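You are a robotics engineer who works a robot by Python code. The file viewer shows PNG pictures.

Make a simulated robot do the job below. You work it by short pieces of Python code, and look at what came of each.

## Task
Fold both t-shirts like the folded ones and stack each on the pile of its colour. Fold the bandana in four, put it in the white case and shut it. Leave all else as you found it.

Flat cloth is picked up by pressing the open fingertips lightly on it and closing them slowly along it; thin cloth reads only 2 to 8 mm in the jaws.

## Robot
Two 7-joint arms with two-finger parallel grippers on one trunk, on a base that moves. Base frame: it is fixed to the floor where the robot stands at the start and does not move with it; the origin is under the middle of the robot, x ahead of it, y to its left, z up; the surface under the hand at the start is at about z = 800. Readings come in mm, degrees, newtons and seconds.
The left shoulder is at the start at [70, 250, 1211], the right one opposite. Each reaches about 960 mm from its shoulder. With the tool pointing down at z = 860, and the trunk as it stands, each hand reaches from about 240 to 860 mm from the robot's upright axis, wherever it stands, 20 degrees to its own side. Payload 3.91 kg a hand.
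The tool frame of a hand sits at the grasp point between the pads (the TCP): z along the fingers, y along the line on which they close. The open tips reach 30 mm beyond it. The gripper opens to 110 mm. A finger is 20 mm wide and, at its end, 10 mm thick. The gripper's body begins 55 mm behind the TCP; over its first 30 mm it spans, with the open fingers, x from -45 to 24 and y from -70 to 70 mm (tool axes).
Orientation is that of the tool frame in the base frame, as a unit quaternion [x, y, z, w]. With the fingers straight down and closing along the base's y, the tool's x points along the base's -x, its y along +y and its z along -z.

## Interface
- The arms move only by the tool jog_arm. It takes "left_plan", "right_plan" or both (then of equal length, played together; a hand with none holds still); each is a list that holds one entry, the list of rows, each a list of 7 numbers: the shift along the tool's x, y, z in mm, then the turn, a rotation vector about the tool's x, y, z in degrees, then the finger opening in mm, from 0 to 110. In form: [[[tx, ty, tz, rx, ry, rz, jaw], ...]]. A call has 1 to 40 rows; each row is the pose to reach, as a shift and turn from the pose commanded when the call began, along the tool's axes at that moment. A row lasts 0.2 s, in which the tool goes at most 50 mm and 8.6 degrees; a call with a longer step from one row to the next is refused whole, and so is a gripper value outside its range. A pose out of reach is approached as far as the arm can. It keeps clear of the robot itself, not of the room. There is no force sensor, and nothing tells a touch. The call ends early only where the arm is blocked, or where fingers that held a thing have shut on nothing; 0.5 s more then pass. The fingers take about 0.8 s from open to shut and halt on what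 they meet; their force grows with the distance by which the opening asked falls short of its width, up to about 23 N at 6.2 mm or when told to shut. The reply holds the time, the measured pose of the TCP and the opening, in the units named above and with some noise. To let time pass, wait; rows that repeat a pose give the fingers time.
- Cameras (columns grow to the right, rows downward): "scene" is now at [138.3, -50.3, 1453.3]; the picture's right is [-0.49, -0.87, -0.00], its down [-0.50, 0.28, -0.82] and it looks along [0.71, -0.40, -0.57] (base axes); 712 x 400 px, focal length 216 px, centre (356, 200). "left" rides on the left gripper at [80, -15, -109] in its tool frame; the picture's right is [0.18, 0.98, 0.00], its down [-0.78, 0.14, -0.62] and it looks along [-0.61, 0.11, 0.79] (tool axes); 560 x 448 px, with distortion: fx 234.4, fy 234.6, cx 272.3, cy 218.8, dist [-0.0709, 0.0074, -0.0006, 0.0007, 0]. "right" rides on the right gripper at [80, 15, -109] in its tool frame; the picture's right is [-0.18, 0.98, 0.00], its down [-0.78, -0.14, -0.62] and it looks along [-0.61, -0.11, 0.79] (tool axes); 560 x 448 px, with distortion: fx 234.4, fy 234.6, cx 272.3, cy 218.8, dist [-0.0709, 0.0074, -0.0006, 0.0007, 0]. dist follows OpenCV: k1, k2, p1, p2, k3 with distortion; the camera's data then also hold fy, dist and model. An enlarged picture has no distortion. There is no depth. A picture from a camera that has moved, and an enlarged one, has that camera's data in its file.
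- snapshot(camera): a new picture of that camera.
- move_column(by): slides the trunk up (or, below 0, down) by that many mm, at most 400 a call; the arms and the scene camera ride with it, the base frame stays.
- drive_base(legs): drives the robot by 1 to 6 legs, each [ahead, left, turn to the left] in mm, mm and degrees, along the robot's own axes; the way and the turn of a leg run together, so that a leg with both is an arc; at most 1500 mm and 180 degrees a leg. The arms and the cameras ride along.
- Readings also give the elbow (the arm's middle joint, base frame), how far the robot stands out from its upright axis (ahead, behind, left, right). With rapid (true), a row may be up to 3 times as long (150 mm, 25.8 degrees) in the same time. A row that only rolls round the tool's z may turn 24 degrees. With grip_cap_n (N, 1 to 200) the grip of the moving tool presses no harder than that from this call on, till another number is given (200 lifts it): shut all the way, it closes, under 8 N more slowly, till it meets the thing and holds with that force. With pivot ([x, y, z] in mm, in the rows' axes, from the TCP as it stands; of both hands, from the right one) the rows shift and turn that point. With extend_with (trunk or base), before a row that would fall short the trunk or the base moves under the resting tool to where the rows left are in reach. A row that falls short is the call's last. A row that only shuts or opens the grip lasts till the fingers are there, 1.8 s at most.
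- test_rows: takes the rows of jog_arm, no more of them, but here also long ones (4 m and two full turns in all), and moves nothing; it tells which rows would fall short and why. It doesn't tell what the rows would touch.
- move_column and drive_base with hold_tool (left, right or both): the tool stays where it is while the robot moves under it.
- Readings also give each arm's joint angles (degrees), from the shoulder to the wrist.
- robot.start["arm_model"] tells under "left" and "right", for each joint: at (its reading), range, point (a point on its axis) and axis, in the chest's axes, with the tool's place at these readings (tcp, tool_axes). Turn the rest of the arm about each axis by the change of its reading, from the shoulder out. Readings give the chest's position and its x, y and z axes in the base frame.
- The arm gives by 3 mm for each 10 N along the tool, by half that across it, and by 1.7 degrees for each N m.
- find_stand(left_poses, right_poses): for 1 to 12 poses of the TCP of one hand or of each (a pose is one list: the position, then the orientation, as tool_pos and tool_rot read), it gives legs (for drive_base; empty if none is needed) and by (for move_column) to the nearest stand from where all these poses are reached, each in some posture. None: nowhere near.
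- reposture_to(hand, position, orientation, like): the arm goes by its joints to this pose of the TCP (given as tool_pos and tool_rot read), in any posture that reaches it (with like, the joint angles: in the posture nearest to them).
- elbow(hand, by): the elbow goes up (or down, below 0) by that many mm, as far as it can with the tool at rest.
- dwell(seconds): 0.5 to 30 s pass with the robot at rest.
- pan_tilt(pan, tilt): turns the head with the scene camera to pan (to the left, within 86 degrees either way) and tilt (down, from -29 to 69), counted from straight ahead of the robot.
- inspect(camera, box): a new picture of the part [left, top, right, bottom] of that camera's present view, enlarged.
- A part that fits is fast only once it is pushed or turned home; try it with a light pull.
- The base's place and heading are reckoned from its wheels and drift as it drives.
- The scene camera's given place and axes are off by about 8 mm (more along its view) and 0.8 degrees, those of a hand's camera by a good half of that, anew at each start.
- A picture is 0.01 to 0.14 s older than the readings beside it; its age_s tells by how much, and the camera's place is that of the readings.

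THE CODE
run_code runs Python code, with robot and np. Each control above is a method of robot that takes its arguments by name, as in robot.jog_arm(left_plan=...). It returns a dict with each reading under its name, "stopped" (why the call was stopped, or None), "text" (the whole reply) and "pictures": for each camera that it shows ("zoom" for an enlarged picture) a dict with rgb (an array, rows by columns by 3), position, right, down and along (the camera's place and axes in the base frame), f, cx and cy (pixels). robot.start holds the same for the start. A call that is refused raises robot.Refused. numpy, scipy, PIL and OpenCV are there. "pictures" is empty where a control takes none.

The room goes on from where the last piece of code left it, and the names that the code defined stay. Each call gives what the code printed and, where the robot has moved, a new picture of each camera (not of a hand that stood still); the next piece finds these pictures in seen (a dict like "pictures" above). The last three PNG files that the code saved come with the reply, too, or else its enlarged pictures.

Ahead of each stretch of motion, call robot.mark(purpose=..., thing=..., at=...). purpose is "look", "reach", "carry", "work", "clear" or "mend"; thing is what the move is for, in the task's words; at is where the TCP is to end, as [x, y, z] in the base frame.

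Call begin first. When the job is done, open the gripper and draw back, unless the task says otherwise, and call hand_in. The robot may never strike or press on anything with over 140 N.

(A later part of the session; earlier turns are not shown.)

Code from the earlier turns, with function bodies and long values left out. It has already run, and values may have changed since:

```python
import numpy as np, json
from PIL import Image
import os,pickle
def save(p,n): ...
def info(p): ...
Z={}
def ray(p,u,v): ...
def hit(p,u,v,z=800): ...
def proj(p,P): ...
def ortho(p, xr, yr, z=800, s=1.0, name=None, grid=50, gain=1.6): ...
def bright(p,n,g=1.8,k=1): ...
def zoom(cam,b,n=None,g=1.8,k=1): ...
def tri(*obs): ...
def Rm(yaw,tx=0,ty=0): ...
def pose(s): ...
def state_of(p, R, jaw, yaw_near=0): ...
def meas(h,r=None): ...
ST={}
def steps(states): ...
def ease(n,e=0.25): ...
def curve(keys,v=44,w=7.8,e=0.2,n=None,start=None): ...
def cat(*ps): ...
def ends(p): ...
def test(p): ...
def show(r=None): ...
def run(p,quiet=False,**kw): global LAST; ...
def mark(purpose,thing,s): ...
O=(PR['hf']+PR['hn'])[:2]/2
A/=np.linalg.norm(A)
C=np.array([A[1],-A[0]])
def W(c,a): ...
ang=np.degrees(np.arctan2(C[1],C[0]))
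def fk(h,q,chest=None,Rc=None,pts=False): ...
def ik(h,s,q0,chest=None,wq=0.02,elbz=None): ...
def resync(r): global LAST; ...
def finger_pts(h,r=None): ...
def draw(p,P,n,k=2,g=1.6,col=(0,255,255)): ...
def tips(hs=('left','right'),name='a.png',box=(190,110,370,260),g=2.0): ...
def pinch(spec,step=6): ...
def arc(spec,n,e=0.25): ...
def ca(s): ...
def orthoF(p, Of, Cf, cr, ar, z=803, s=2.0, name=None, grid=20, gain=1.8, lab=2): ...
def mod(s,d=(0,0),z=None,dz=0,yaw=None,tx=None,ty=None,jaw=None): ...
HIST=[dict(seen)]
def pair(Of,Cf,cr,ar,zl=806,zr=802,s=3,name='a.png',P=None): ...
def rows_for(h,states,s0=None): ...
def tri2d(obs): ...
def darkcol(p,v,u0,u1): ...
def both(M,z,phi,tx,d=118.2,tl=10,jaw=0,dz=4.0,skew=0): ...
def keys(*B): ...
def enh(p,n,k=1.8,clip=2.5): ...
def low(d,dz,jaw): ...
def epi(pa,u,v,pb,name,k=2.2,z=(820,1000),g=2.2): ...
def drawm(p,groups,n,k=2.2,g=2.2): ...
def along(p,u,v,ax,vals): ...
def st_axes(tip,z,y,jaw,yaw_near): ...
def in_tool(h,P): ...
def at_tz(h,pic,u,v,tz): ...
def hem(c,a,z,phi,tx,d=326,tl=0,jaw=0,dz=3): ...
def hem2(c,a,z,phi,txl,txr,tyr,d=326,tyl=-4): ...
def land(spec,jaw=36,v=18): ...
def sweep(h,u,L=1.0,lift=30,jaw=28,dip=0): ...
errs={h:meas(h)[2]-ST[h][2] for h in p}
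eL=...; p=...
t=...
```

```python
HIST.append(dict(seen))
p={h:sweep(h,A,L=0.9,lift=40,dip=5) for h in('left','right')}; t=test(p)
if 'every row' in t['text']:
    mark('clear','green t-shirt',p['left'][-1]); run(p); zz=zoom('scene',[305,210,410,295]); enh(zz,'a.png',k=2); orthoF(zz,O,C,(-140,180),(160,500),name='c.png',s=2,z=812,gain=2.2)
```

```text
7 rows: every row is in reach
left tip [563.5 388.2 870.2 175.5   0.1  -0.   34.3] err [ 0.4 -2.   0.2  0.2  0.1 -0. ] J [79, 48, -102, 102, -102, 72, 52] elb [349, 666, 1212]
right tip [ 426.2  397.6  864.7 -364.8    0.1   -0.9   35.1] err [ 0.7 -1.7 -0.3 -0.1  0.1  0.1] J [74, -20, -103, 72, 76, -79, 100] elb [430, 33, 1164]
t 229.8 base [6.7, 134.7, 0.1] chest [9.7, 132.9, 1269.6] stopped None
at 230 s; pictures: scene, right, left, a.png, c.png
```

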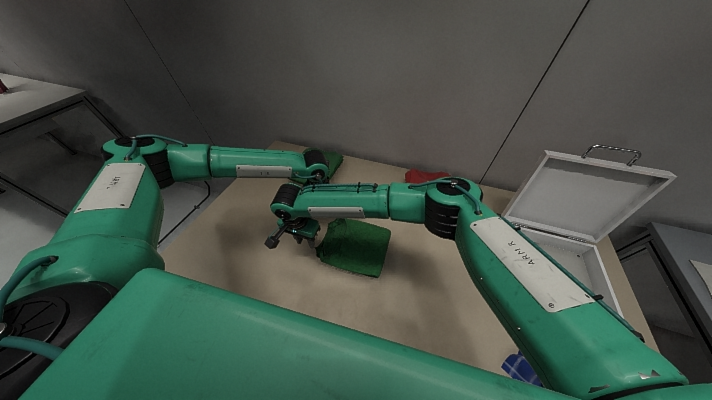

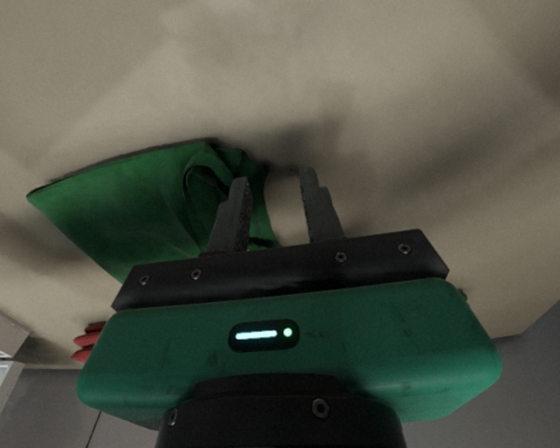

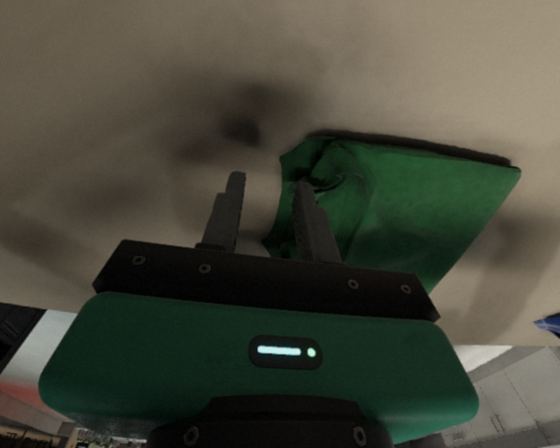

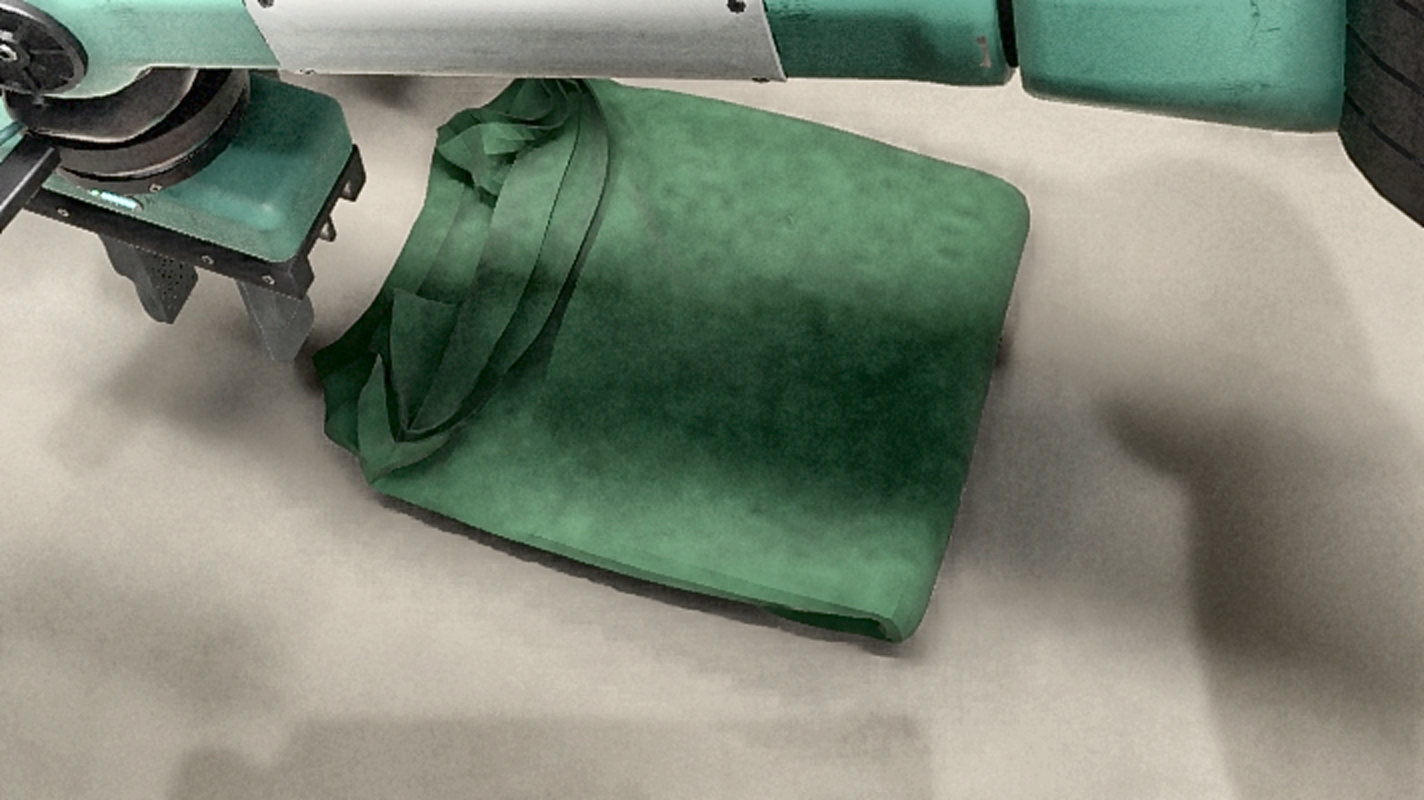

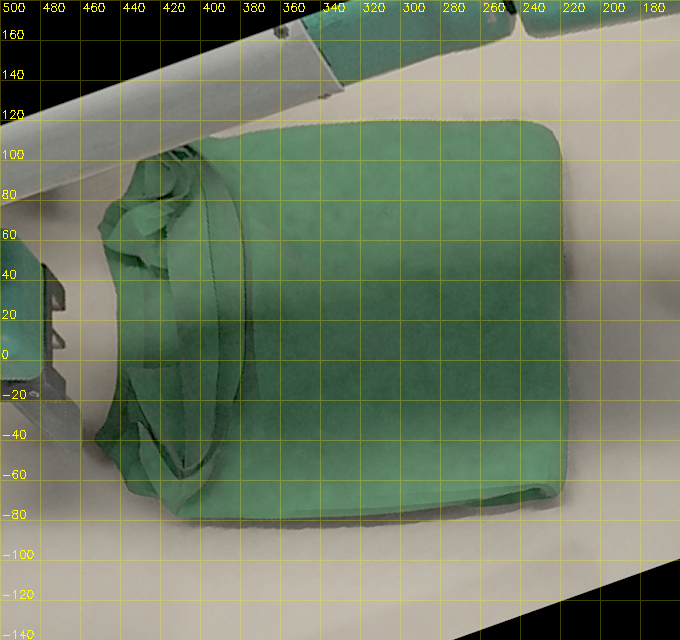

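```python
HIST.append(dict(seen)); yr=-360+ang
p1=curve({'left':[[*W(130,410),885,180+ang,0,-3,36],[*W(155,310),885,180+ang,0,-4,36],[*W(155,270),880,180+ang,0,-4,36]],
          'right':[[*W(-20,400),872,yr,0,0,20],[*W(10,348),850,yr,0,0,14],[*W(13,348),817,yr,0,0,14]]},v=36,e=0.25)
p2=curve({'left':[ends(p1)['left']]*2,'right':[[*W(12,436),814.5,yr,0,0,14],[*W(12,458),850,yr,0,0,14]]},v=22,e=0.25,start=ends(p1))
p=cat(p1,p2); t=test(p)
if 'every row' in t['text']:
    mark('work','green t-shirt',p['right'][-1]); run(p); zz=zoom('scene',[305,210,410,295]); enh(zz,'a.png',k=2); orthoF(zz,O,C,(-140,180),(160,500),name='c.png',s=2,z=812,gain=2.2)
```

```text
17 rows: every row is in reach
left tip [622.8 181.1 880.3 175.5  -0.   -4.   34.3] err [ 1.3 -1.6  0.3  0.2 -0.  -0. ] J [80, 19, -99, 80, -94, 78, 58] elb [453, 489, 1195]
right tip [ 495.   379.7  850.2 -364.8   -0.    -0.1   13.3] err [ 0.7 -2.   0.2 -0.1 -0.  -0.1] J [73, -18, -101, 63, 78, -78, 89] elb [433, 22, 1156]
t 233.4 base [6.7, 134.7, 0.1] chest [10.5, 131.4, 1268.4] stopped None
at 233 s; pictures: scene, right, left, a.png, c.png
```

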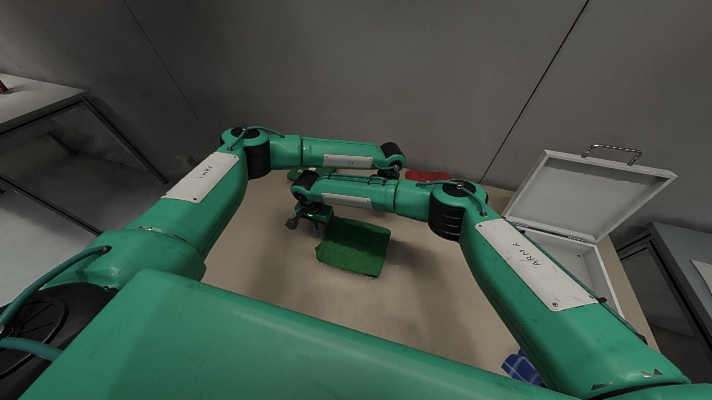

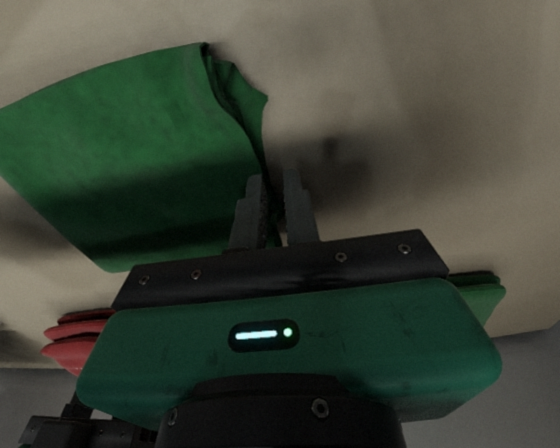

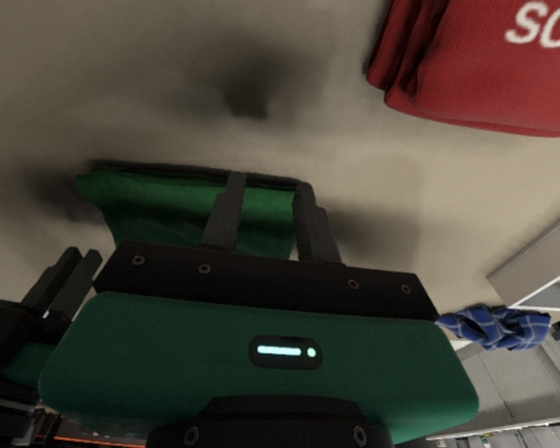

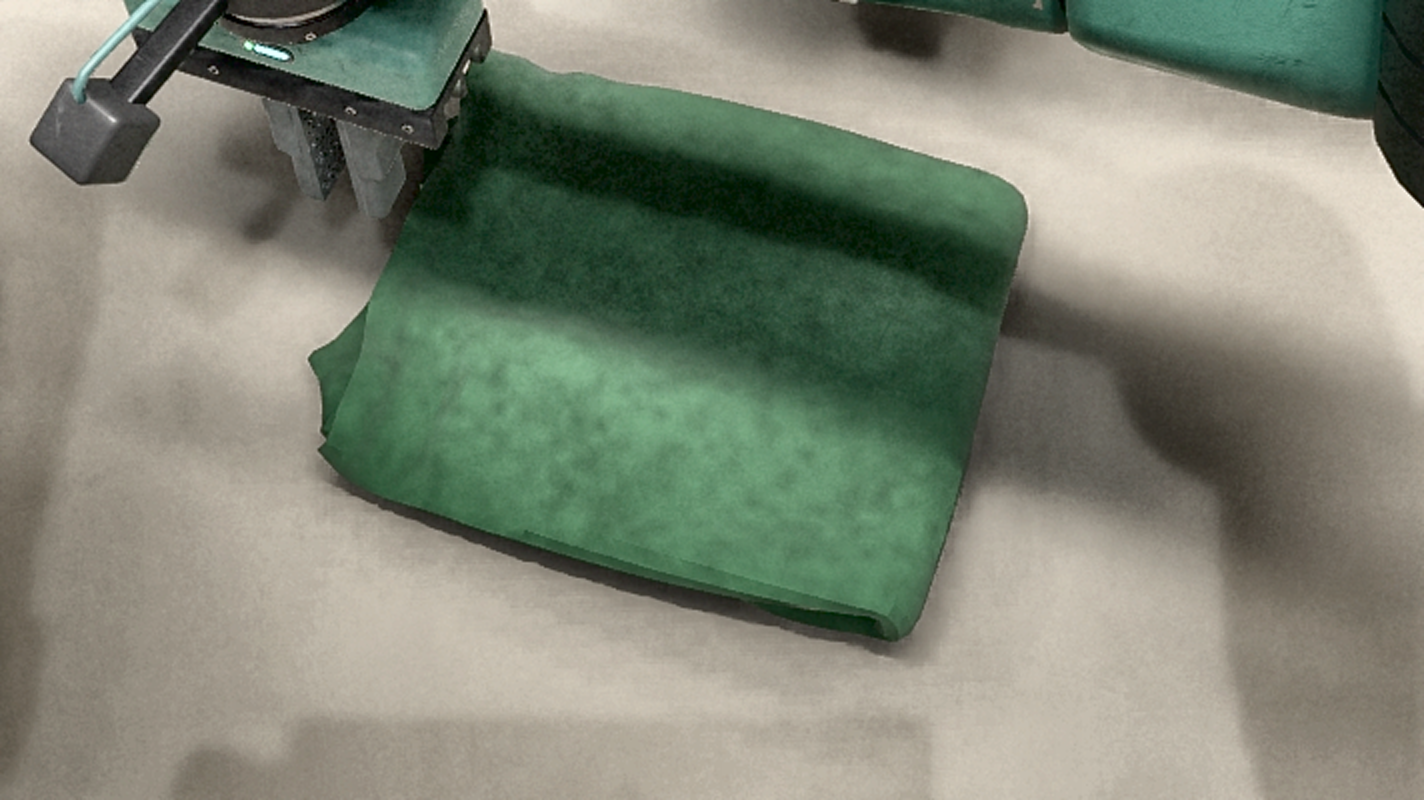

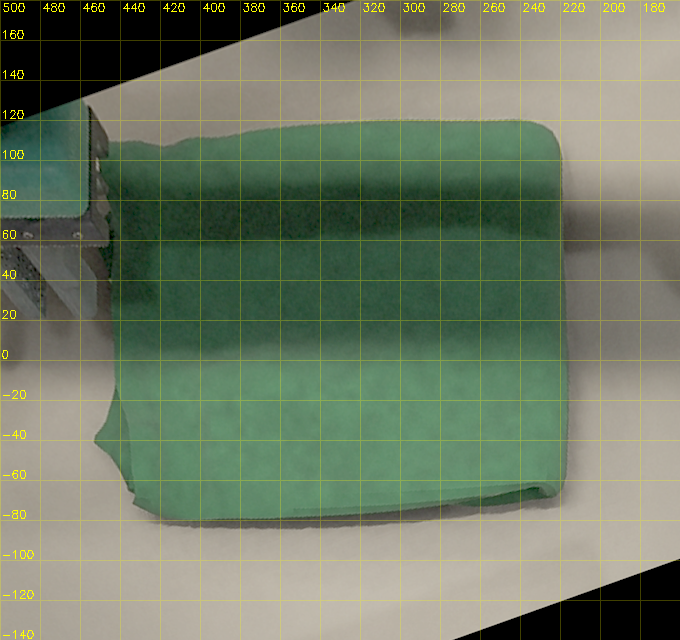

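```python
HIST.append(dict(seen))
p=curve({'left':[[*W(125,245),872,180+ang,6,-3,40],[*W(88,237),848,180+ang,10,-2,40]],
         'right':[[*W(-35,320),872,yr,-5,-1,36],[*W(-48,231),845,yr,-10,-2,40]]},e=0.25)
t=test(p)
if 'every row' in t['text']:
    mark('reach','green t-shirt',p['right'][-1]); run(p); pair(O,C,(-110,150),(150,350),s=3,zl=812,zr=808)
    zp=zoom('scene',[275,140,355,195]); ortho(zp,(660,1000),(380,700),z=832,s=2.5,name='b.png',grid=20,gain=2.2)
```

```text
8 rows: every row is in reach
left tip [553.9 153.2 848.3 175.3   9.9  -2.   40.6] err [ 1.9 -2.   0.3  0.  -0.1 -0. ] J [79, 13, -106, 88, -102, 82, 74] elb [460, 453, 1187]
right tip [ 417.   158.1  845.1 -364.6  -10.1   -1.7   40.2] err [ 1.  -2.3  0.1  0.1 -0.1  0.3] J [73, 20, -106, 114, 62, -68, 105] elb [441, -237, 1155]
t 236.1 base [6.7, 134.7, 0.1] chest [10.5, 129.8, 1268.9] stopped None
at 236 s; pictures: scene, right, left, a.png, b.png
```

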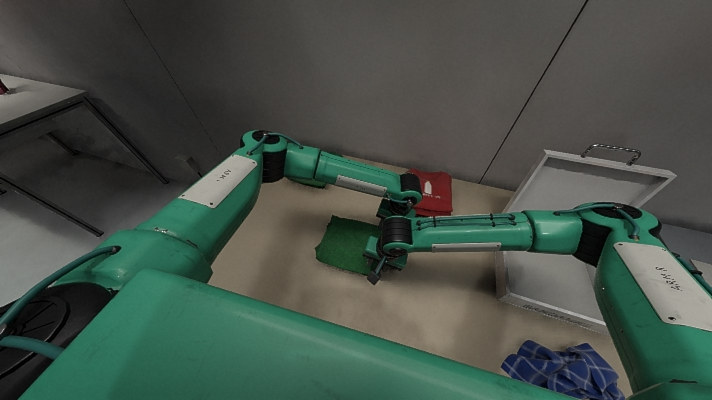

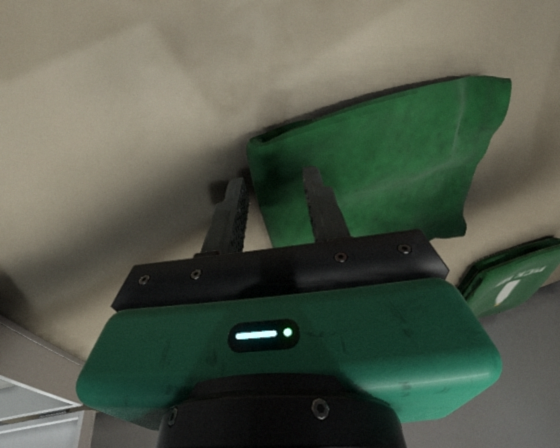

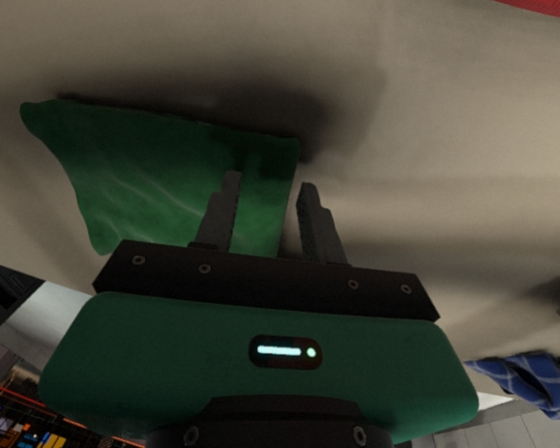

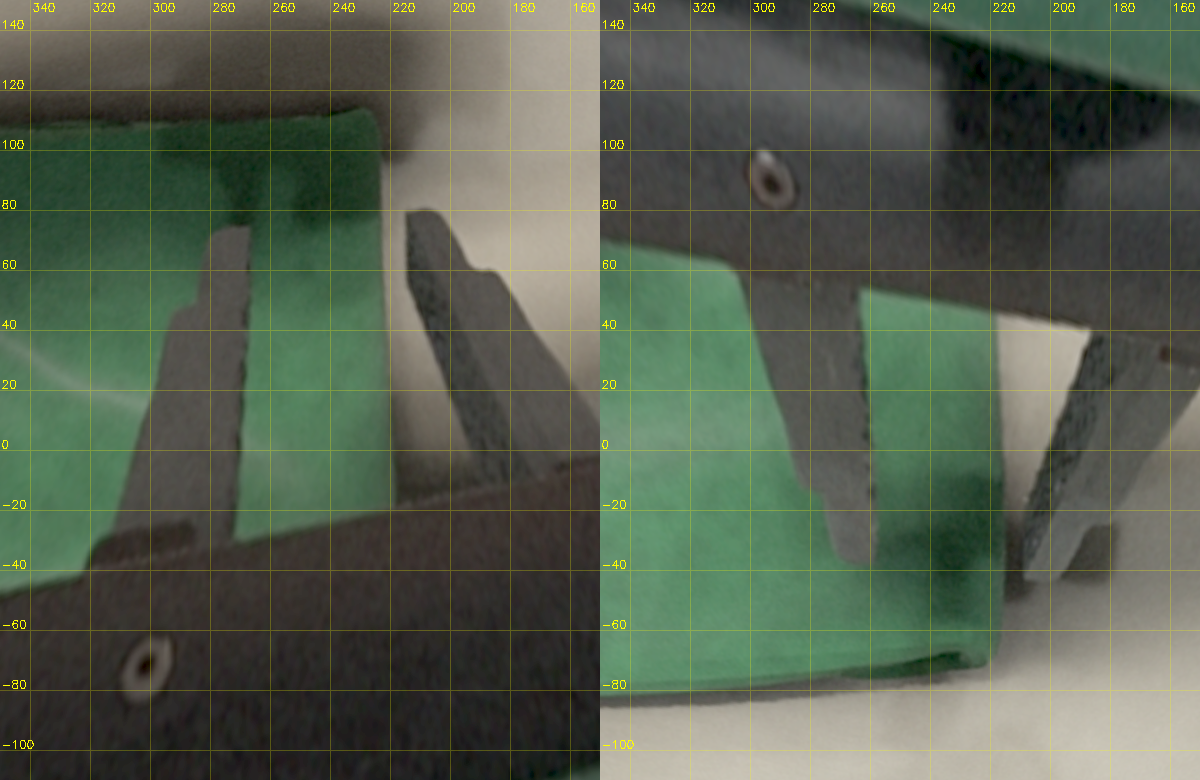

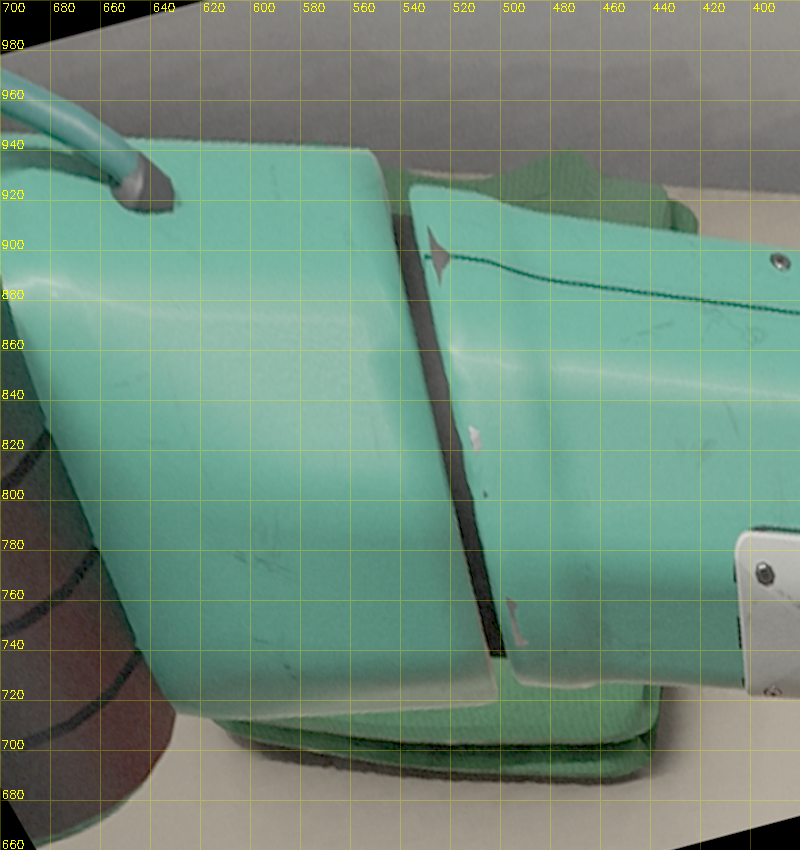

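```python
p=land({'left':(W(84,241),806),'right':(W(-46,233.5),802)},jaw=40,v=16)
mark('reach','green t-shirt',p['left'][-1]); run(p); tips(box=(170,110,370,260),name='a.png')
errs={h:meas(h)[2]-ST[h][2] for h in p}; print(errs)
if min(errs.values())>0.8:
    p=pinch({h:(15*A,meas(h)[2]-3.5) for h in p}); mark('work','green t-shirt',p['left'][-1]); run(p); tips(box=(170,110,370,260),name='b.png')
```

```text
left tip [549.7 157.3 808.2 175.5   9.9  -2.   40.6] err [ 1.3 -2.2  2.2  0.1 -0.1 -0. ] J [76, 13, -107, 85, -105, 79, 73] elb [455, 449, 1165]
right tip [ 418.6  161.2  803.8 -364.5  -10.1   -1.7   39.8] err [ 0.4 -1.5  1.8  0.2 -0.1  0.3] J [70, 18, -109, 109, 58, -65, 104] elb [436, -229, 1133]
t 237.9 base [6.7, 134.7, 0.1] chest [9.3, 129.7, 1269.3] stopped None
{'left': np.float64(2.166257152979142), 'right': np.float64(1.7738083756370315)}
left tip [550.6 170.8 809.2 175.6  10.1  -2.   10.1] err [ 1.  -3.7  4.5  0.2  0.1 -0. ] J [76, 14, -108, 86, -105, 79, 73] elb [453, 461, 1167]
right tip [ 421.3  175.4  804.9 -364.8  -10.2   -2.2    9. ] err [ 1.9 -2.2  4.6 -0.1 -0.2 -0.2] J [70, 17, -108, 108, 58, -65, 105] elb [438, -215, 1130]
t 240.2 base [6.7, 134.7, 0.1] chest [8.6, 129.2, 1269.6] stopped None
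at 241 s; pictures: scene, right, left, a.png, b.png
```

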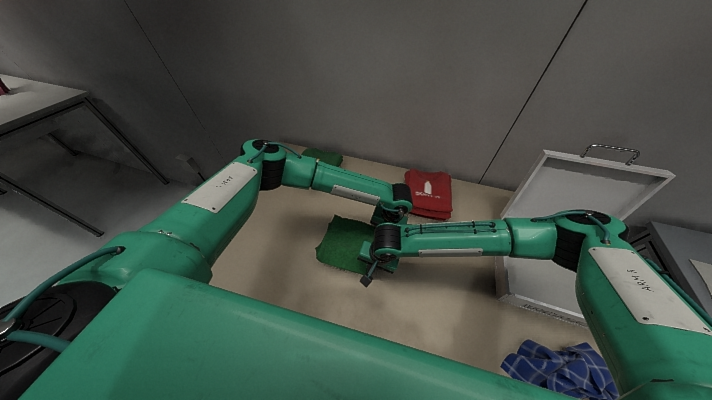

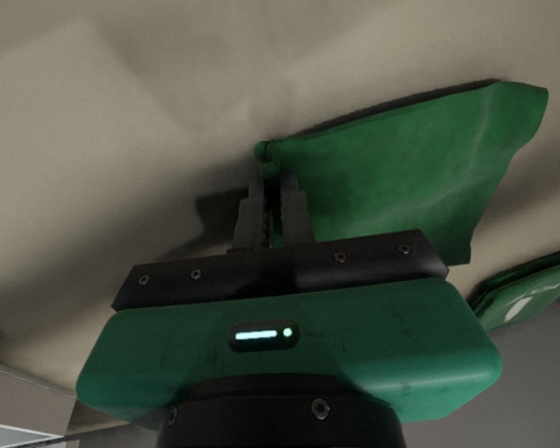

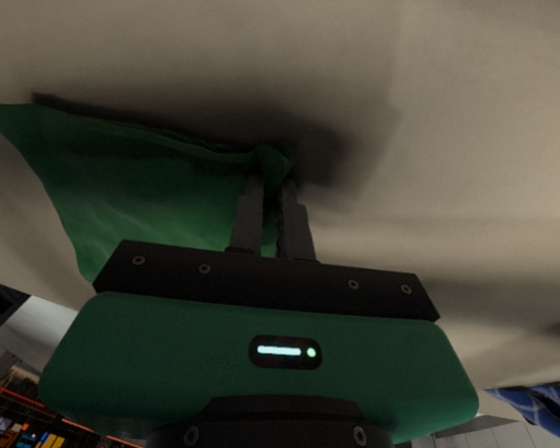

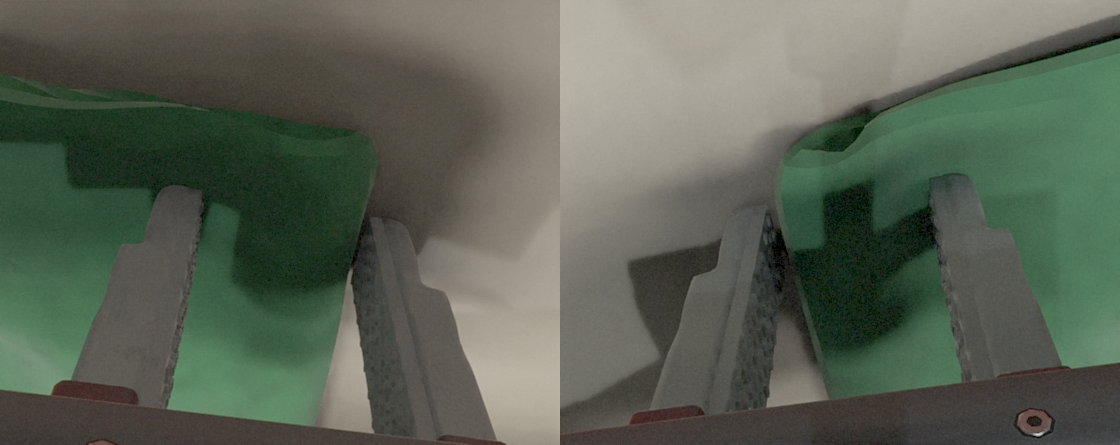

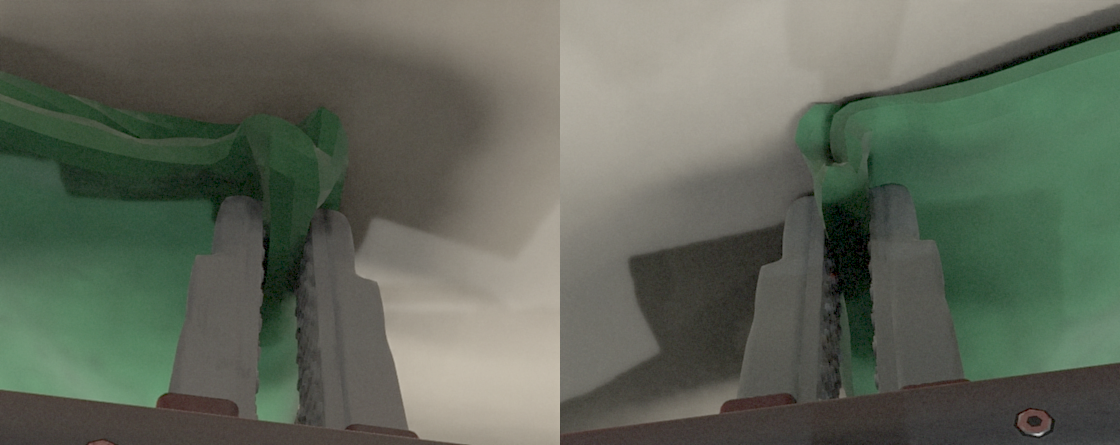

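```python
HIST.append(dict(seen))
def both2(M,z,phi,tx,d=130,tl=2,jaw=0,dz=4.0,skew=2):
    b=both(M,z,phi,tx,d,tl,jaw,dz,skew); b['right'][3]=phi-360; b['right'][4]=-tx; b['right'][5]=-tl; return b
M0=(ST['left'][:2]+ST['right'][:2])/2
K=[both2(M0+25*A,905,ang,0,skew=3),both2(M0+40*A+25*C,1035,ang+15,-6),both2([590,215],1075,50,-18),both2([660,205],1078,87,-28)]
pc=curve(keys(*K),v=40,w=7); t=test(pc)
if 'every row' in t['text']:
    mark('carry','green t-shirt',pc['left'][-1]); r=run(pc)
    if not r['stopped'] and min(r['left_opening'],r['right_opening'])>4:
        mark('carry','green t-shirt',mod(ST['left'],(45,320))); r=robot.drive_base(legs=[[45,320,0]]); resync(r); show()
        za=zoom('scene',[340,90,500,250],'a.png',k=1.6,g=2.2)
```

```text
23 rows: every row is in reach
left tip [ 662.9  268.2 1080.4  267.   -28.    -1.9    9. ] err [ 1.5 -1.8  0.4  0.   0.   0.1] J [92, 39, -91, 107, -114, 77, 158] elb [398, 616, 1279]
right tip [ 659.3  137.9 1075.8 -272.9   27.8   -2.1    7.4] err [ 0.7 -2.1 -0.2  0.1 -0.2 -0.1] J [99, 17, -101, 97, 70, -76, -3] elb [459, -220, 1328]
t 245.9 base [6.7, 134.7, 0.1] chest [10.6, 130.6, 1268.4] stopped None
left tip [ 709.5  592.9 1080.   267.4  -28.    -1.9    9. ] err [0. 0. 0. 0. 0. 0.] J [92, 39, -91, 107, -114, 76, 158] elb [443, 938, 1279]
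right tip [ 706.7  462.8 1075.6 -272.7   27.8   -2.     7.4] err [0. 0. 0. 0. 0. 0.] J [99, 17, -101, 97, 70, -76, -3] elb [507, 103, 1328]
t 248.9 base [53.2, 449.5, 0.3] chest [58.0, 452.1, 1268.3] stopped None
at 250 s; pictures: scene, right, left, a.png
```

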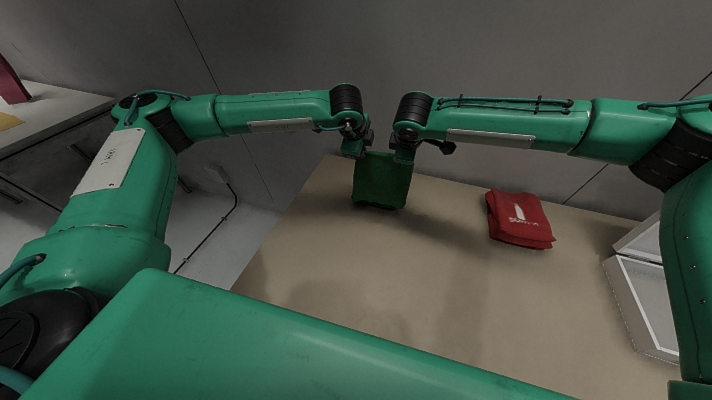

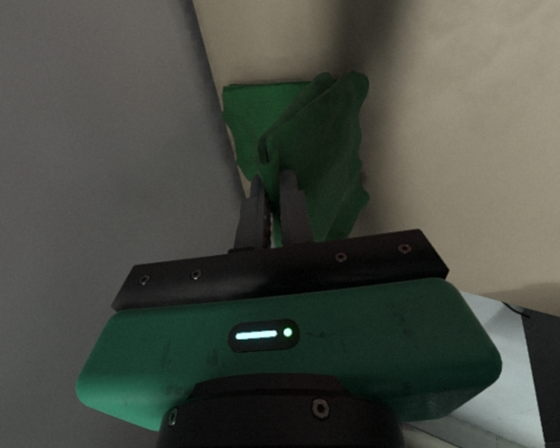

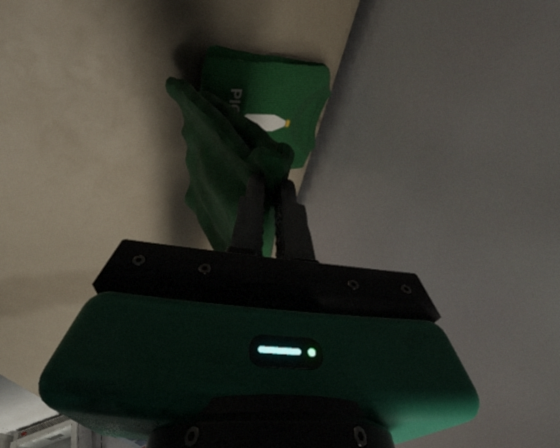

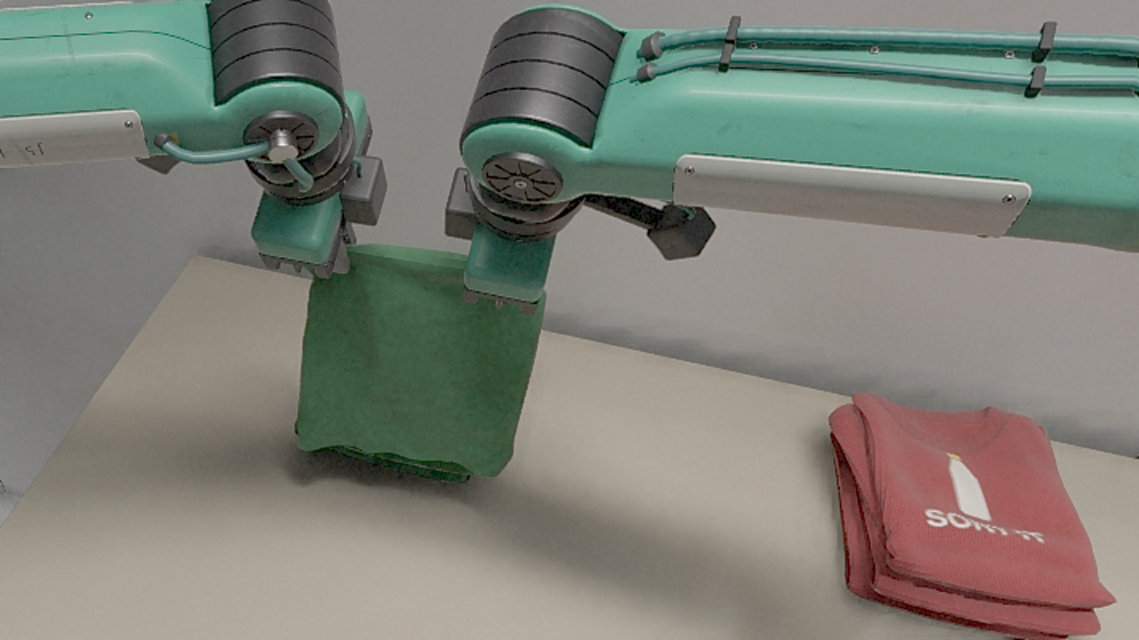

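```python
HIST.append(dict(seen)); s=seen
zl1=zoom('left',[150,30,350,230]); enh(zl1,'a.png',k=2); zr1=zoom('right',[200,55,390,245]); enh(zr1,'b.png',k=2)
print('hem L',tri((za,297/1.6,440/1.6),(s['left'],168,80)))
print('hem R',tri((za,500/1.6,474/1.6),(s['right'],364,75)))
ortho(s['left'],(660,1000),(380,700),z=836,s=2,name='_a.png',grid=20,gain=2.4);ortho(s['right'],(660,1000),(380,700),z=832,s=2,name='_b.png',grid=20,gain=2.4)
im=np.hstack([np.array(Image.open('_a.png')),np.array(Image.open('_b.png'))]); os.remove('_a.png'); os.remove('_b.png'); Image.fromarray(im).save('c.png')
print('cap',tri((s['left'],289,124),(Z['gp'],557/1.5,189/1.5)))
```

```text
hem L (array([672.1, 617.8, 883.6]), [3.0, 3.0])
hem R (array([681.6, 435.3, 879.8]), [1.5, 1.5])
cap (array([887.2, 533.1, 817.4]), [3.4, 3.4])
at 250 s; pictures: a.png, b.png, c.png
```

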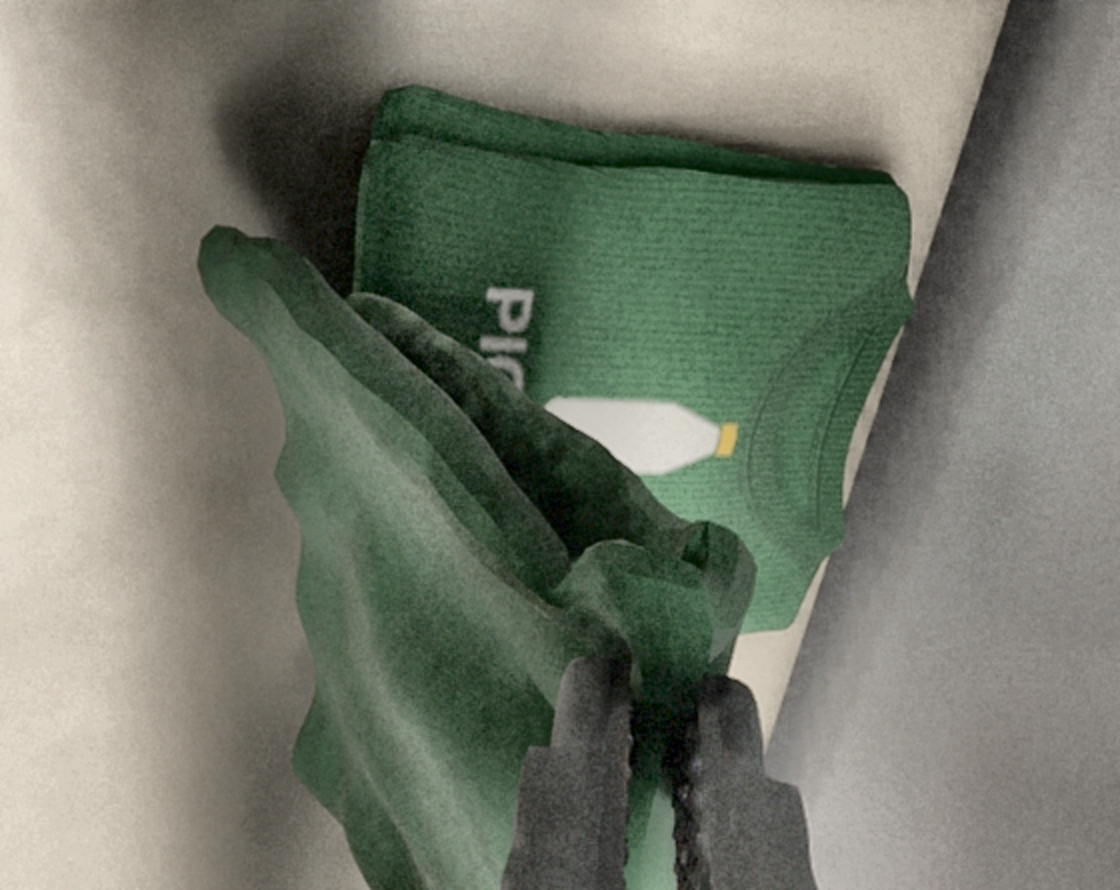

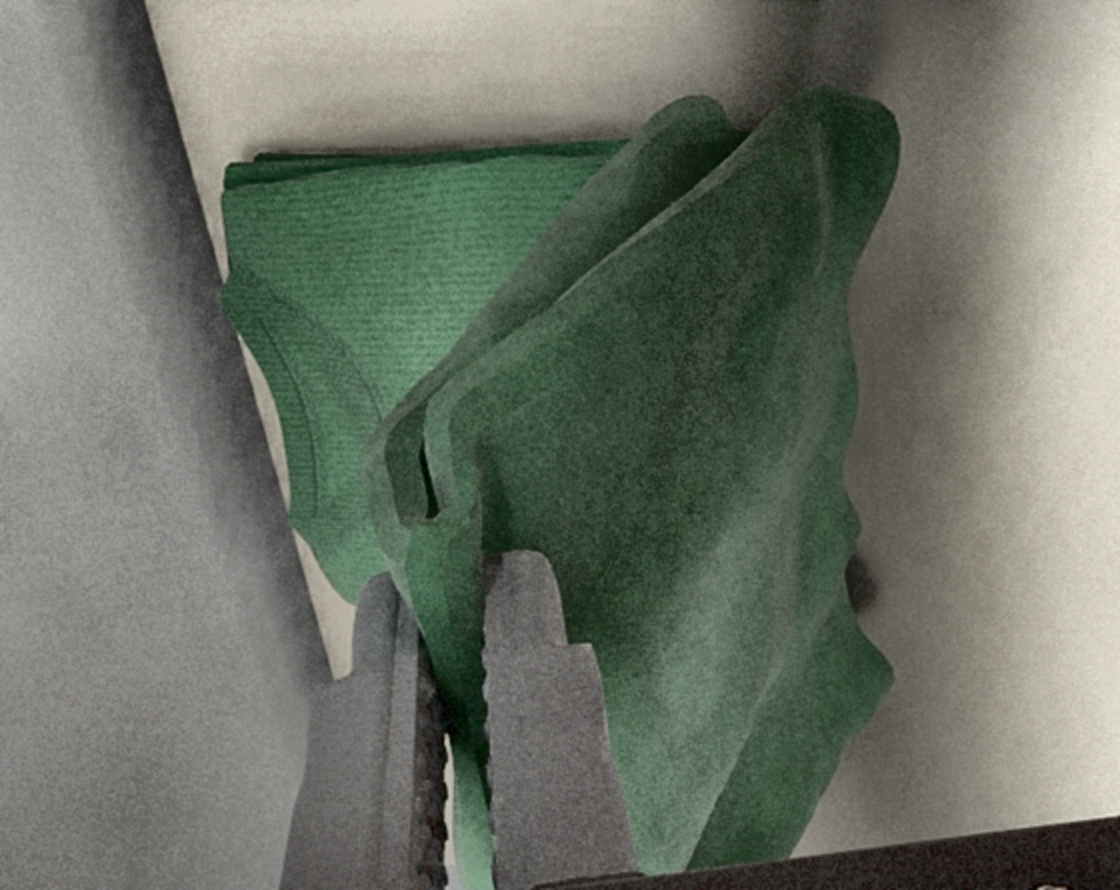

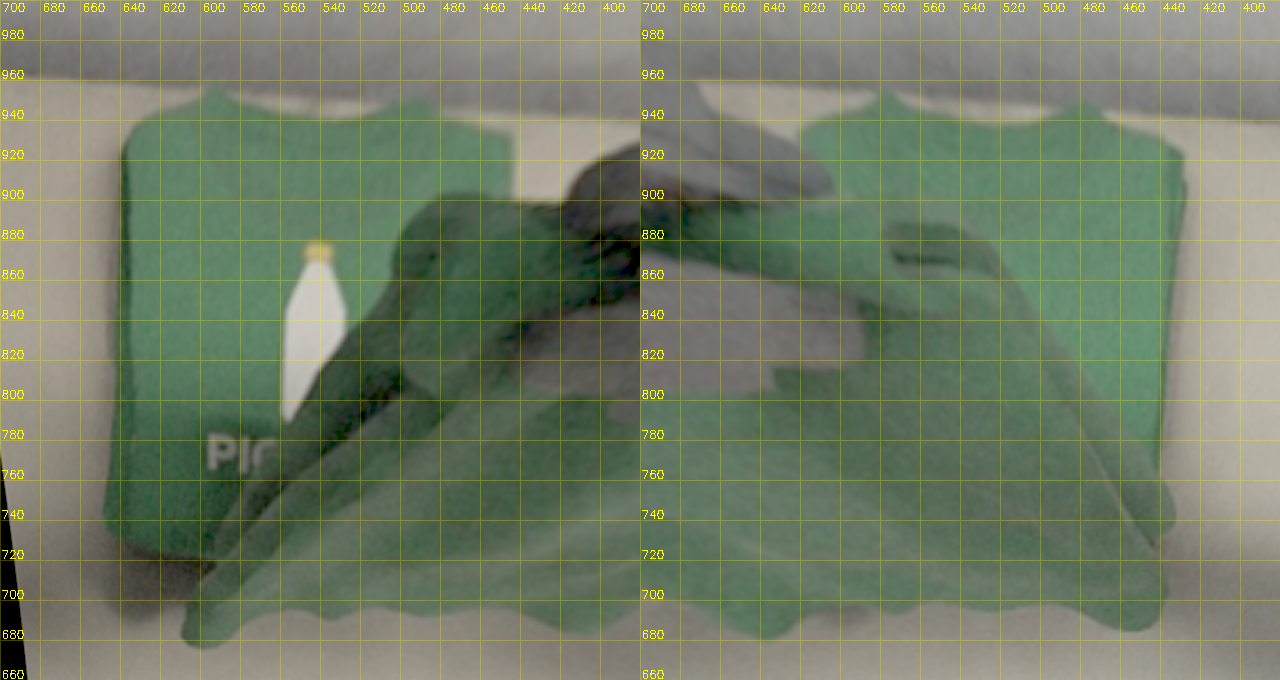

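```python
ph=88
K=[both2([880,532],1072,ph,-42),both2([968,533],1052,ph,-50),both2([979,533],1030,ph,-51)]
K2=[both2([940,534],1020,ph,-49),both2([892,535],990,ph,-47),both2([835,537],938,ph,-45),both2([780,539],886,ph,-44),both2([742,540],860,ph,-43)]
p=curve(keys(*K),v=36,e=0.3); pl=curve(keys(*K2),v=24,e=0.25,start=ends(p)); t=test(cat(p,pl))
if 'every row' in t['text']:
    mark('carry','green t-shirt',p['left'][-1]); run(p); za=zoom('scene',[320,90,460,220],'a.png',k=1.6,g=2.2); enh(zoom('left',[60,0,340,230]),'b.png',k=1.6)
```

```text
29 rows: every row is in reach
left tip [ 978.5  596.5 1032.5  268.1  -50.9   -2.2    8.6] err [-0.8 -1.6  0.5  0.1  0.1 -0.2] J [83, 20, -92, 58, -132, 44, 144] elb [500, 820, 1223]
right tip [ 977.9  466.4 1028.7 -271.9   51.    -1.7    7.4] err [-0.8 -1.5  0.7  0.1  0.   0.3] J [87, -1, -105, 42, 52, -46, -22] elb [522, 231, 1244]
t 253.2 base [53.2, 449.3, 0.3] chest [58.9, 450.8, 1268.9] stopped None
at 255 s; pictures: scene, right, left, a.png, b.png
```

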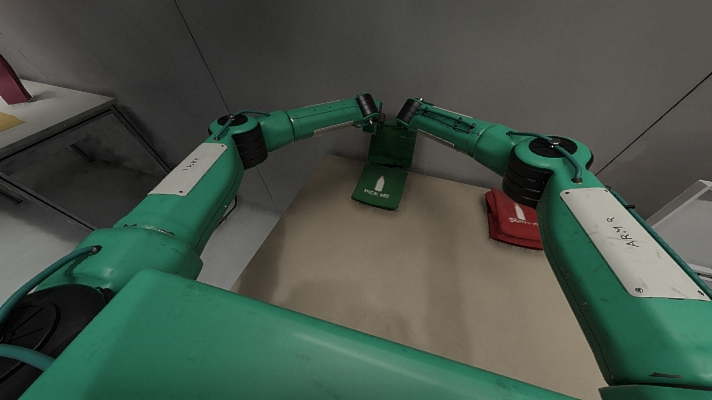

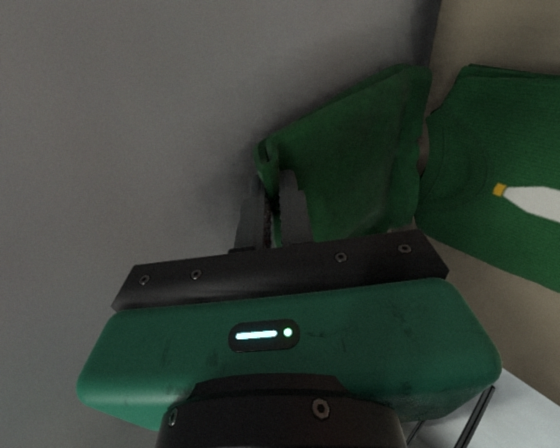

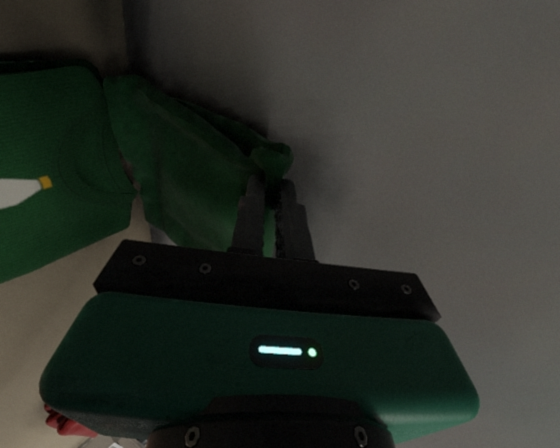

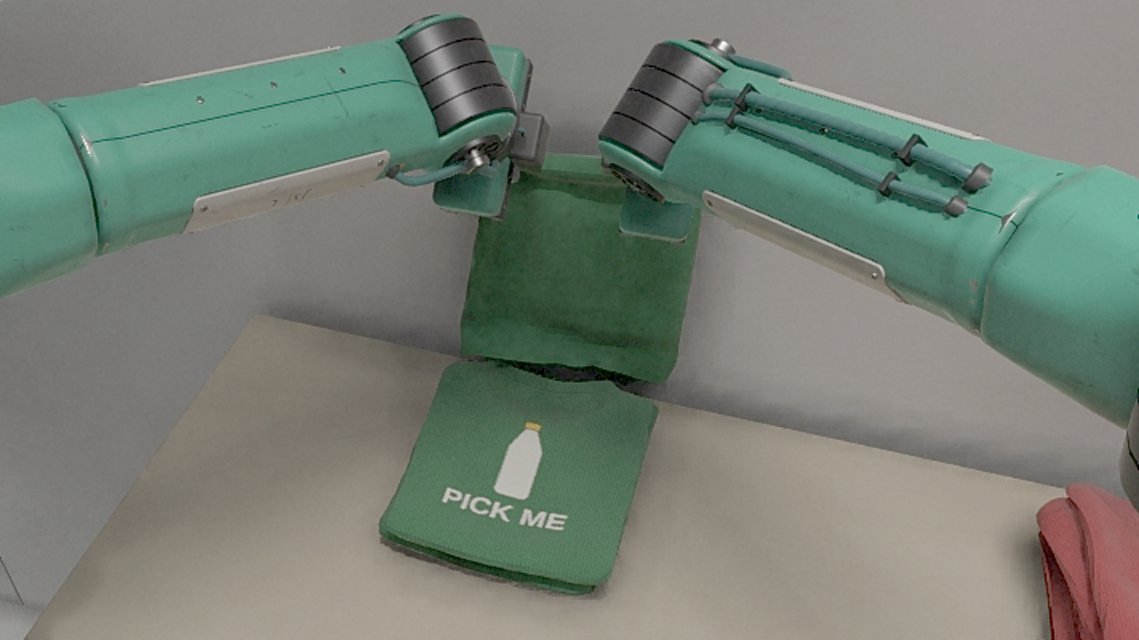

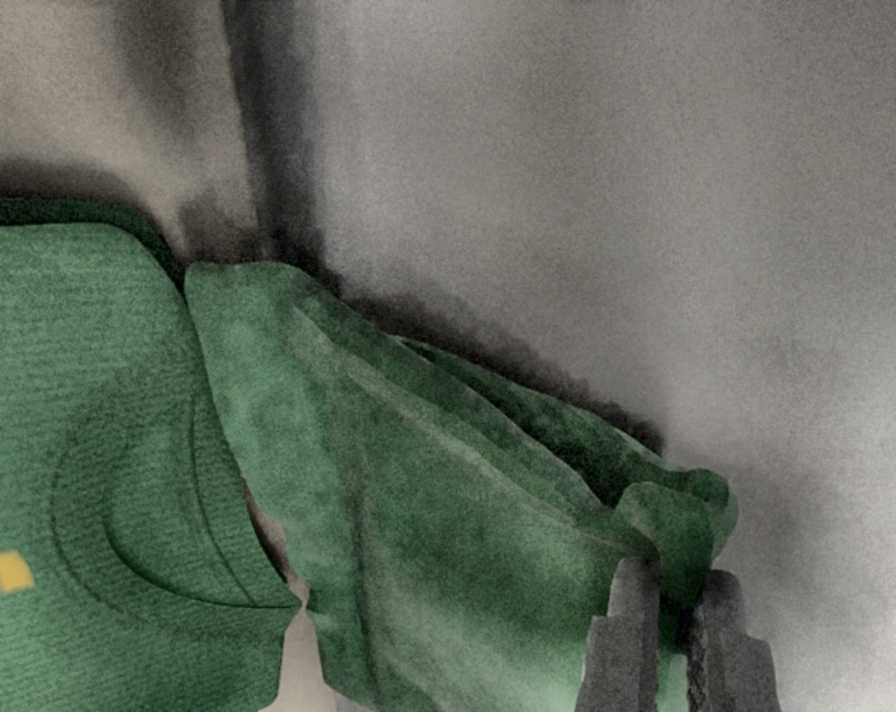

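```python
HIST.append(dict(seen))
K2=[both2([940,534],1021,ph,-49),both2([892,535],993,ph,-47),both2([835,537],941,ph,-45),both2([780,539],888,ph,-44),both2([742,540],860,ph,-43)]
p=curve(keys(*K2),v=24,e=0.25)
mark('carry','green t-shirt',p['left'][-1]); run(p); za=zoom('scene',[330,135,440,235],'a.png',k=1.6,g=2.2)
zl1=zoom('left',[170,50,440,260]); enh(zl1,'b.png',k=1.8); zr1=zoom('right',[110,50,380,260]); enh(zr1,'c.png',k=1.8)
```

```text
left tip [741.2 603.7 862.3 267.6 -43.   -1.8   8.6] err [-1.1 -1.3  0.3 -0.4  0.   0.2] J [57, 37, -82, 99, -159, 61, 162] elb [397, 927, 1090]
right tip [ 741.3  473.4  858.7 -272.3   43.    -2.     7.4] err [-0.4 -1.5  0.7 -0.3  0.  -0. ] J [79, 11, -113, 86, 32, -65, 14] elb [511, 147, 1186]
t 260.9 base [53.2, 449.3, 0.3] chest [57.8, 451.1, 1269.1] stopped None
at 261 s; pictures: scene, right, left, a.png, b.png, c.png
```

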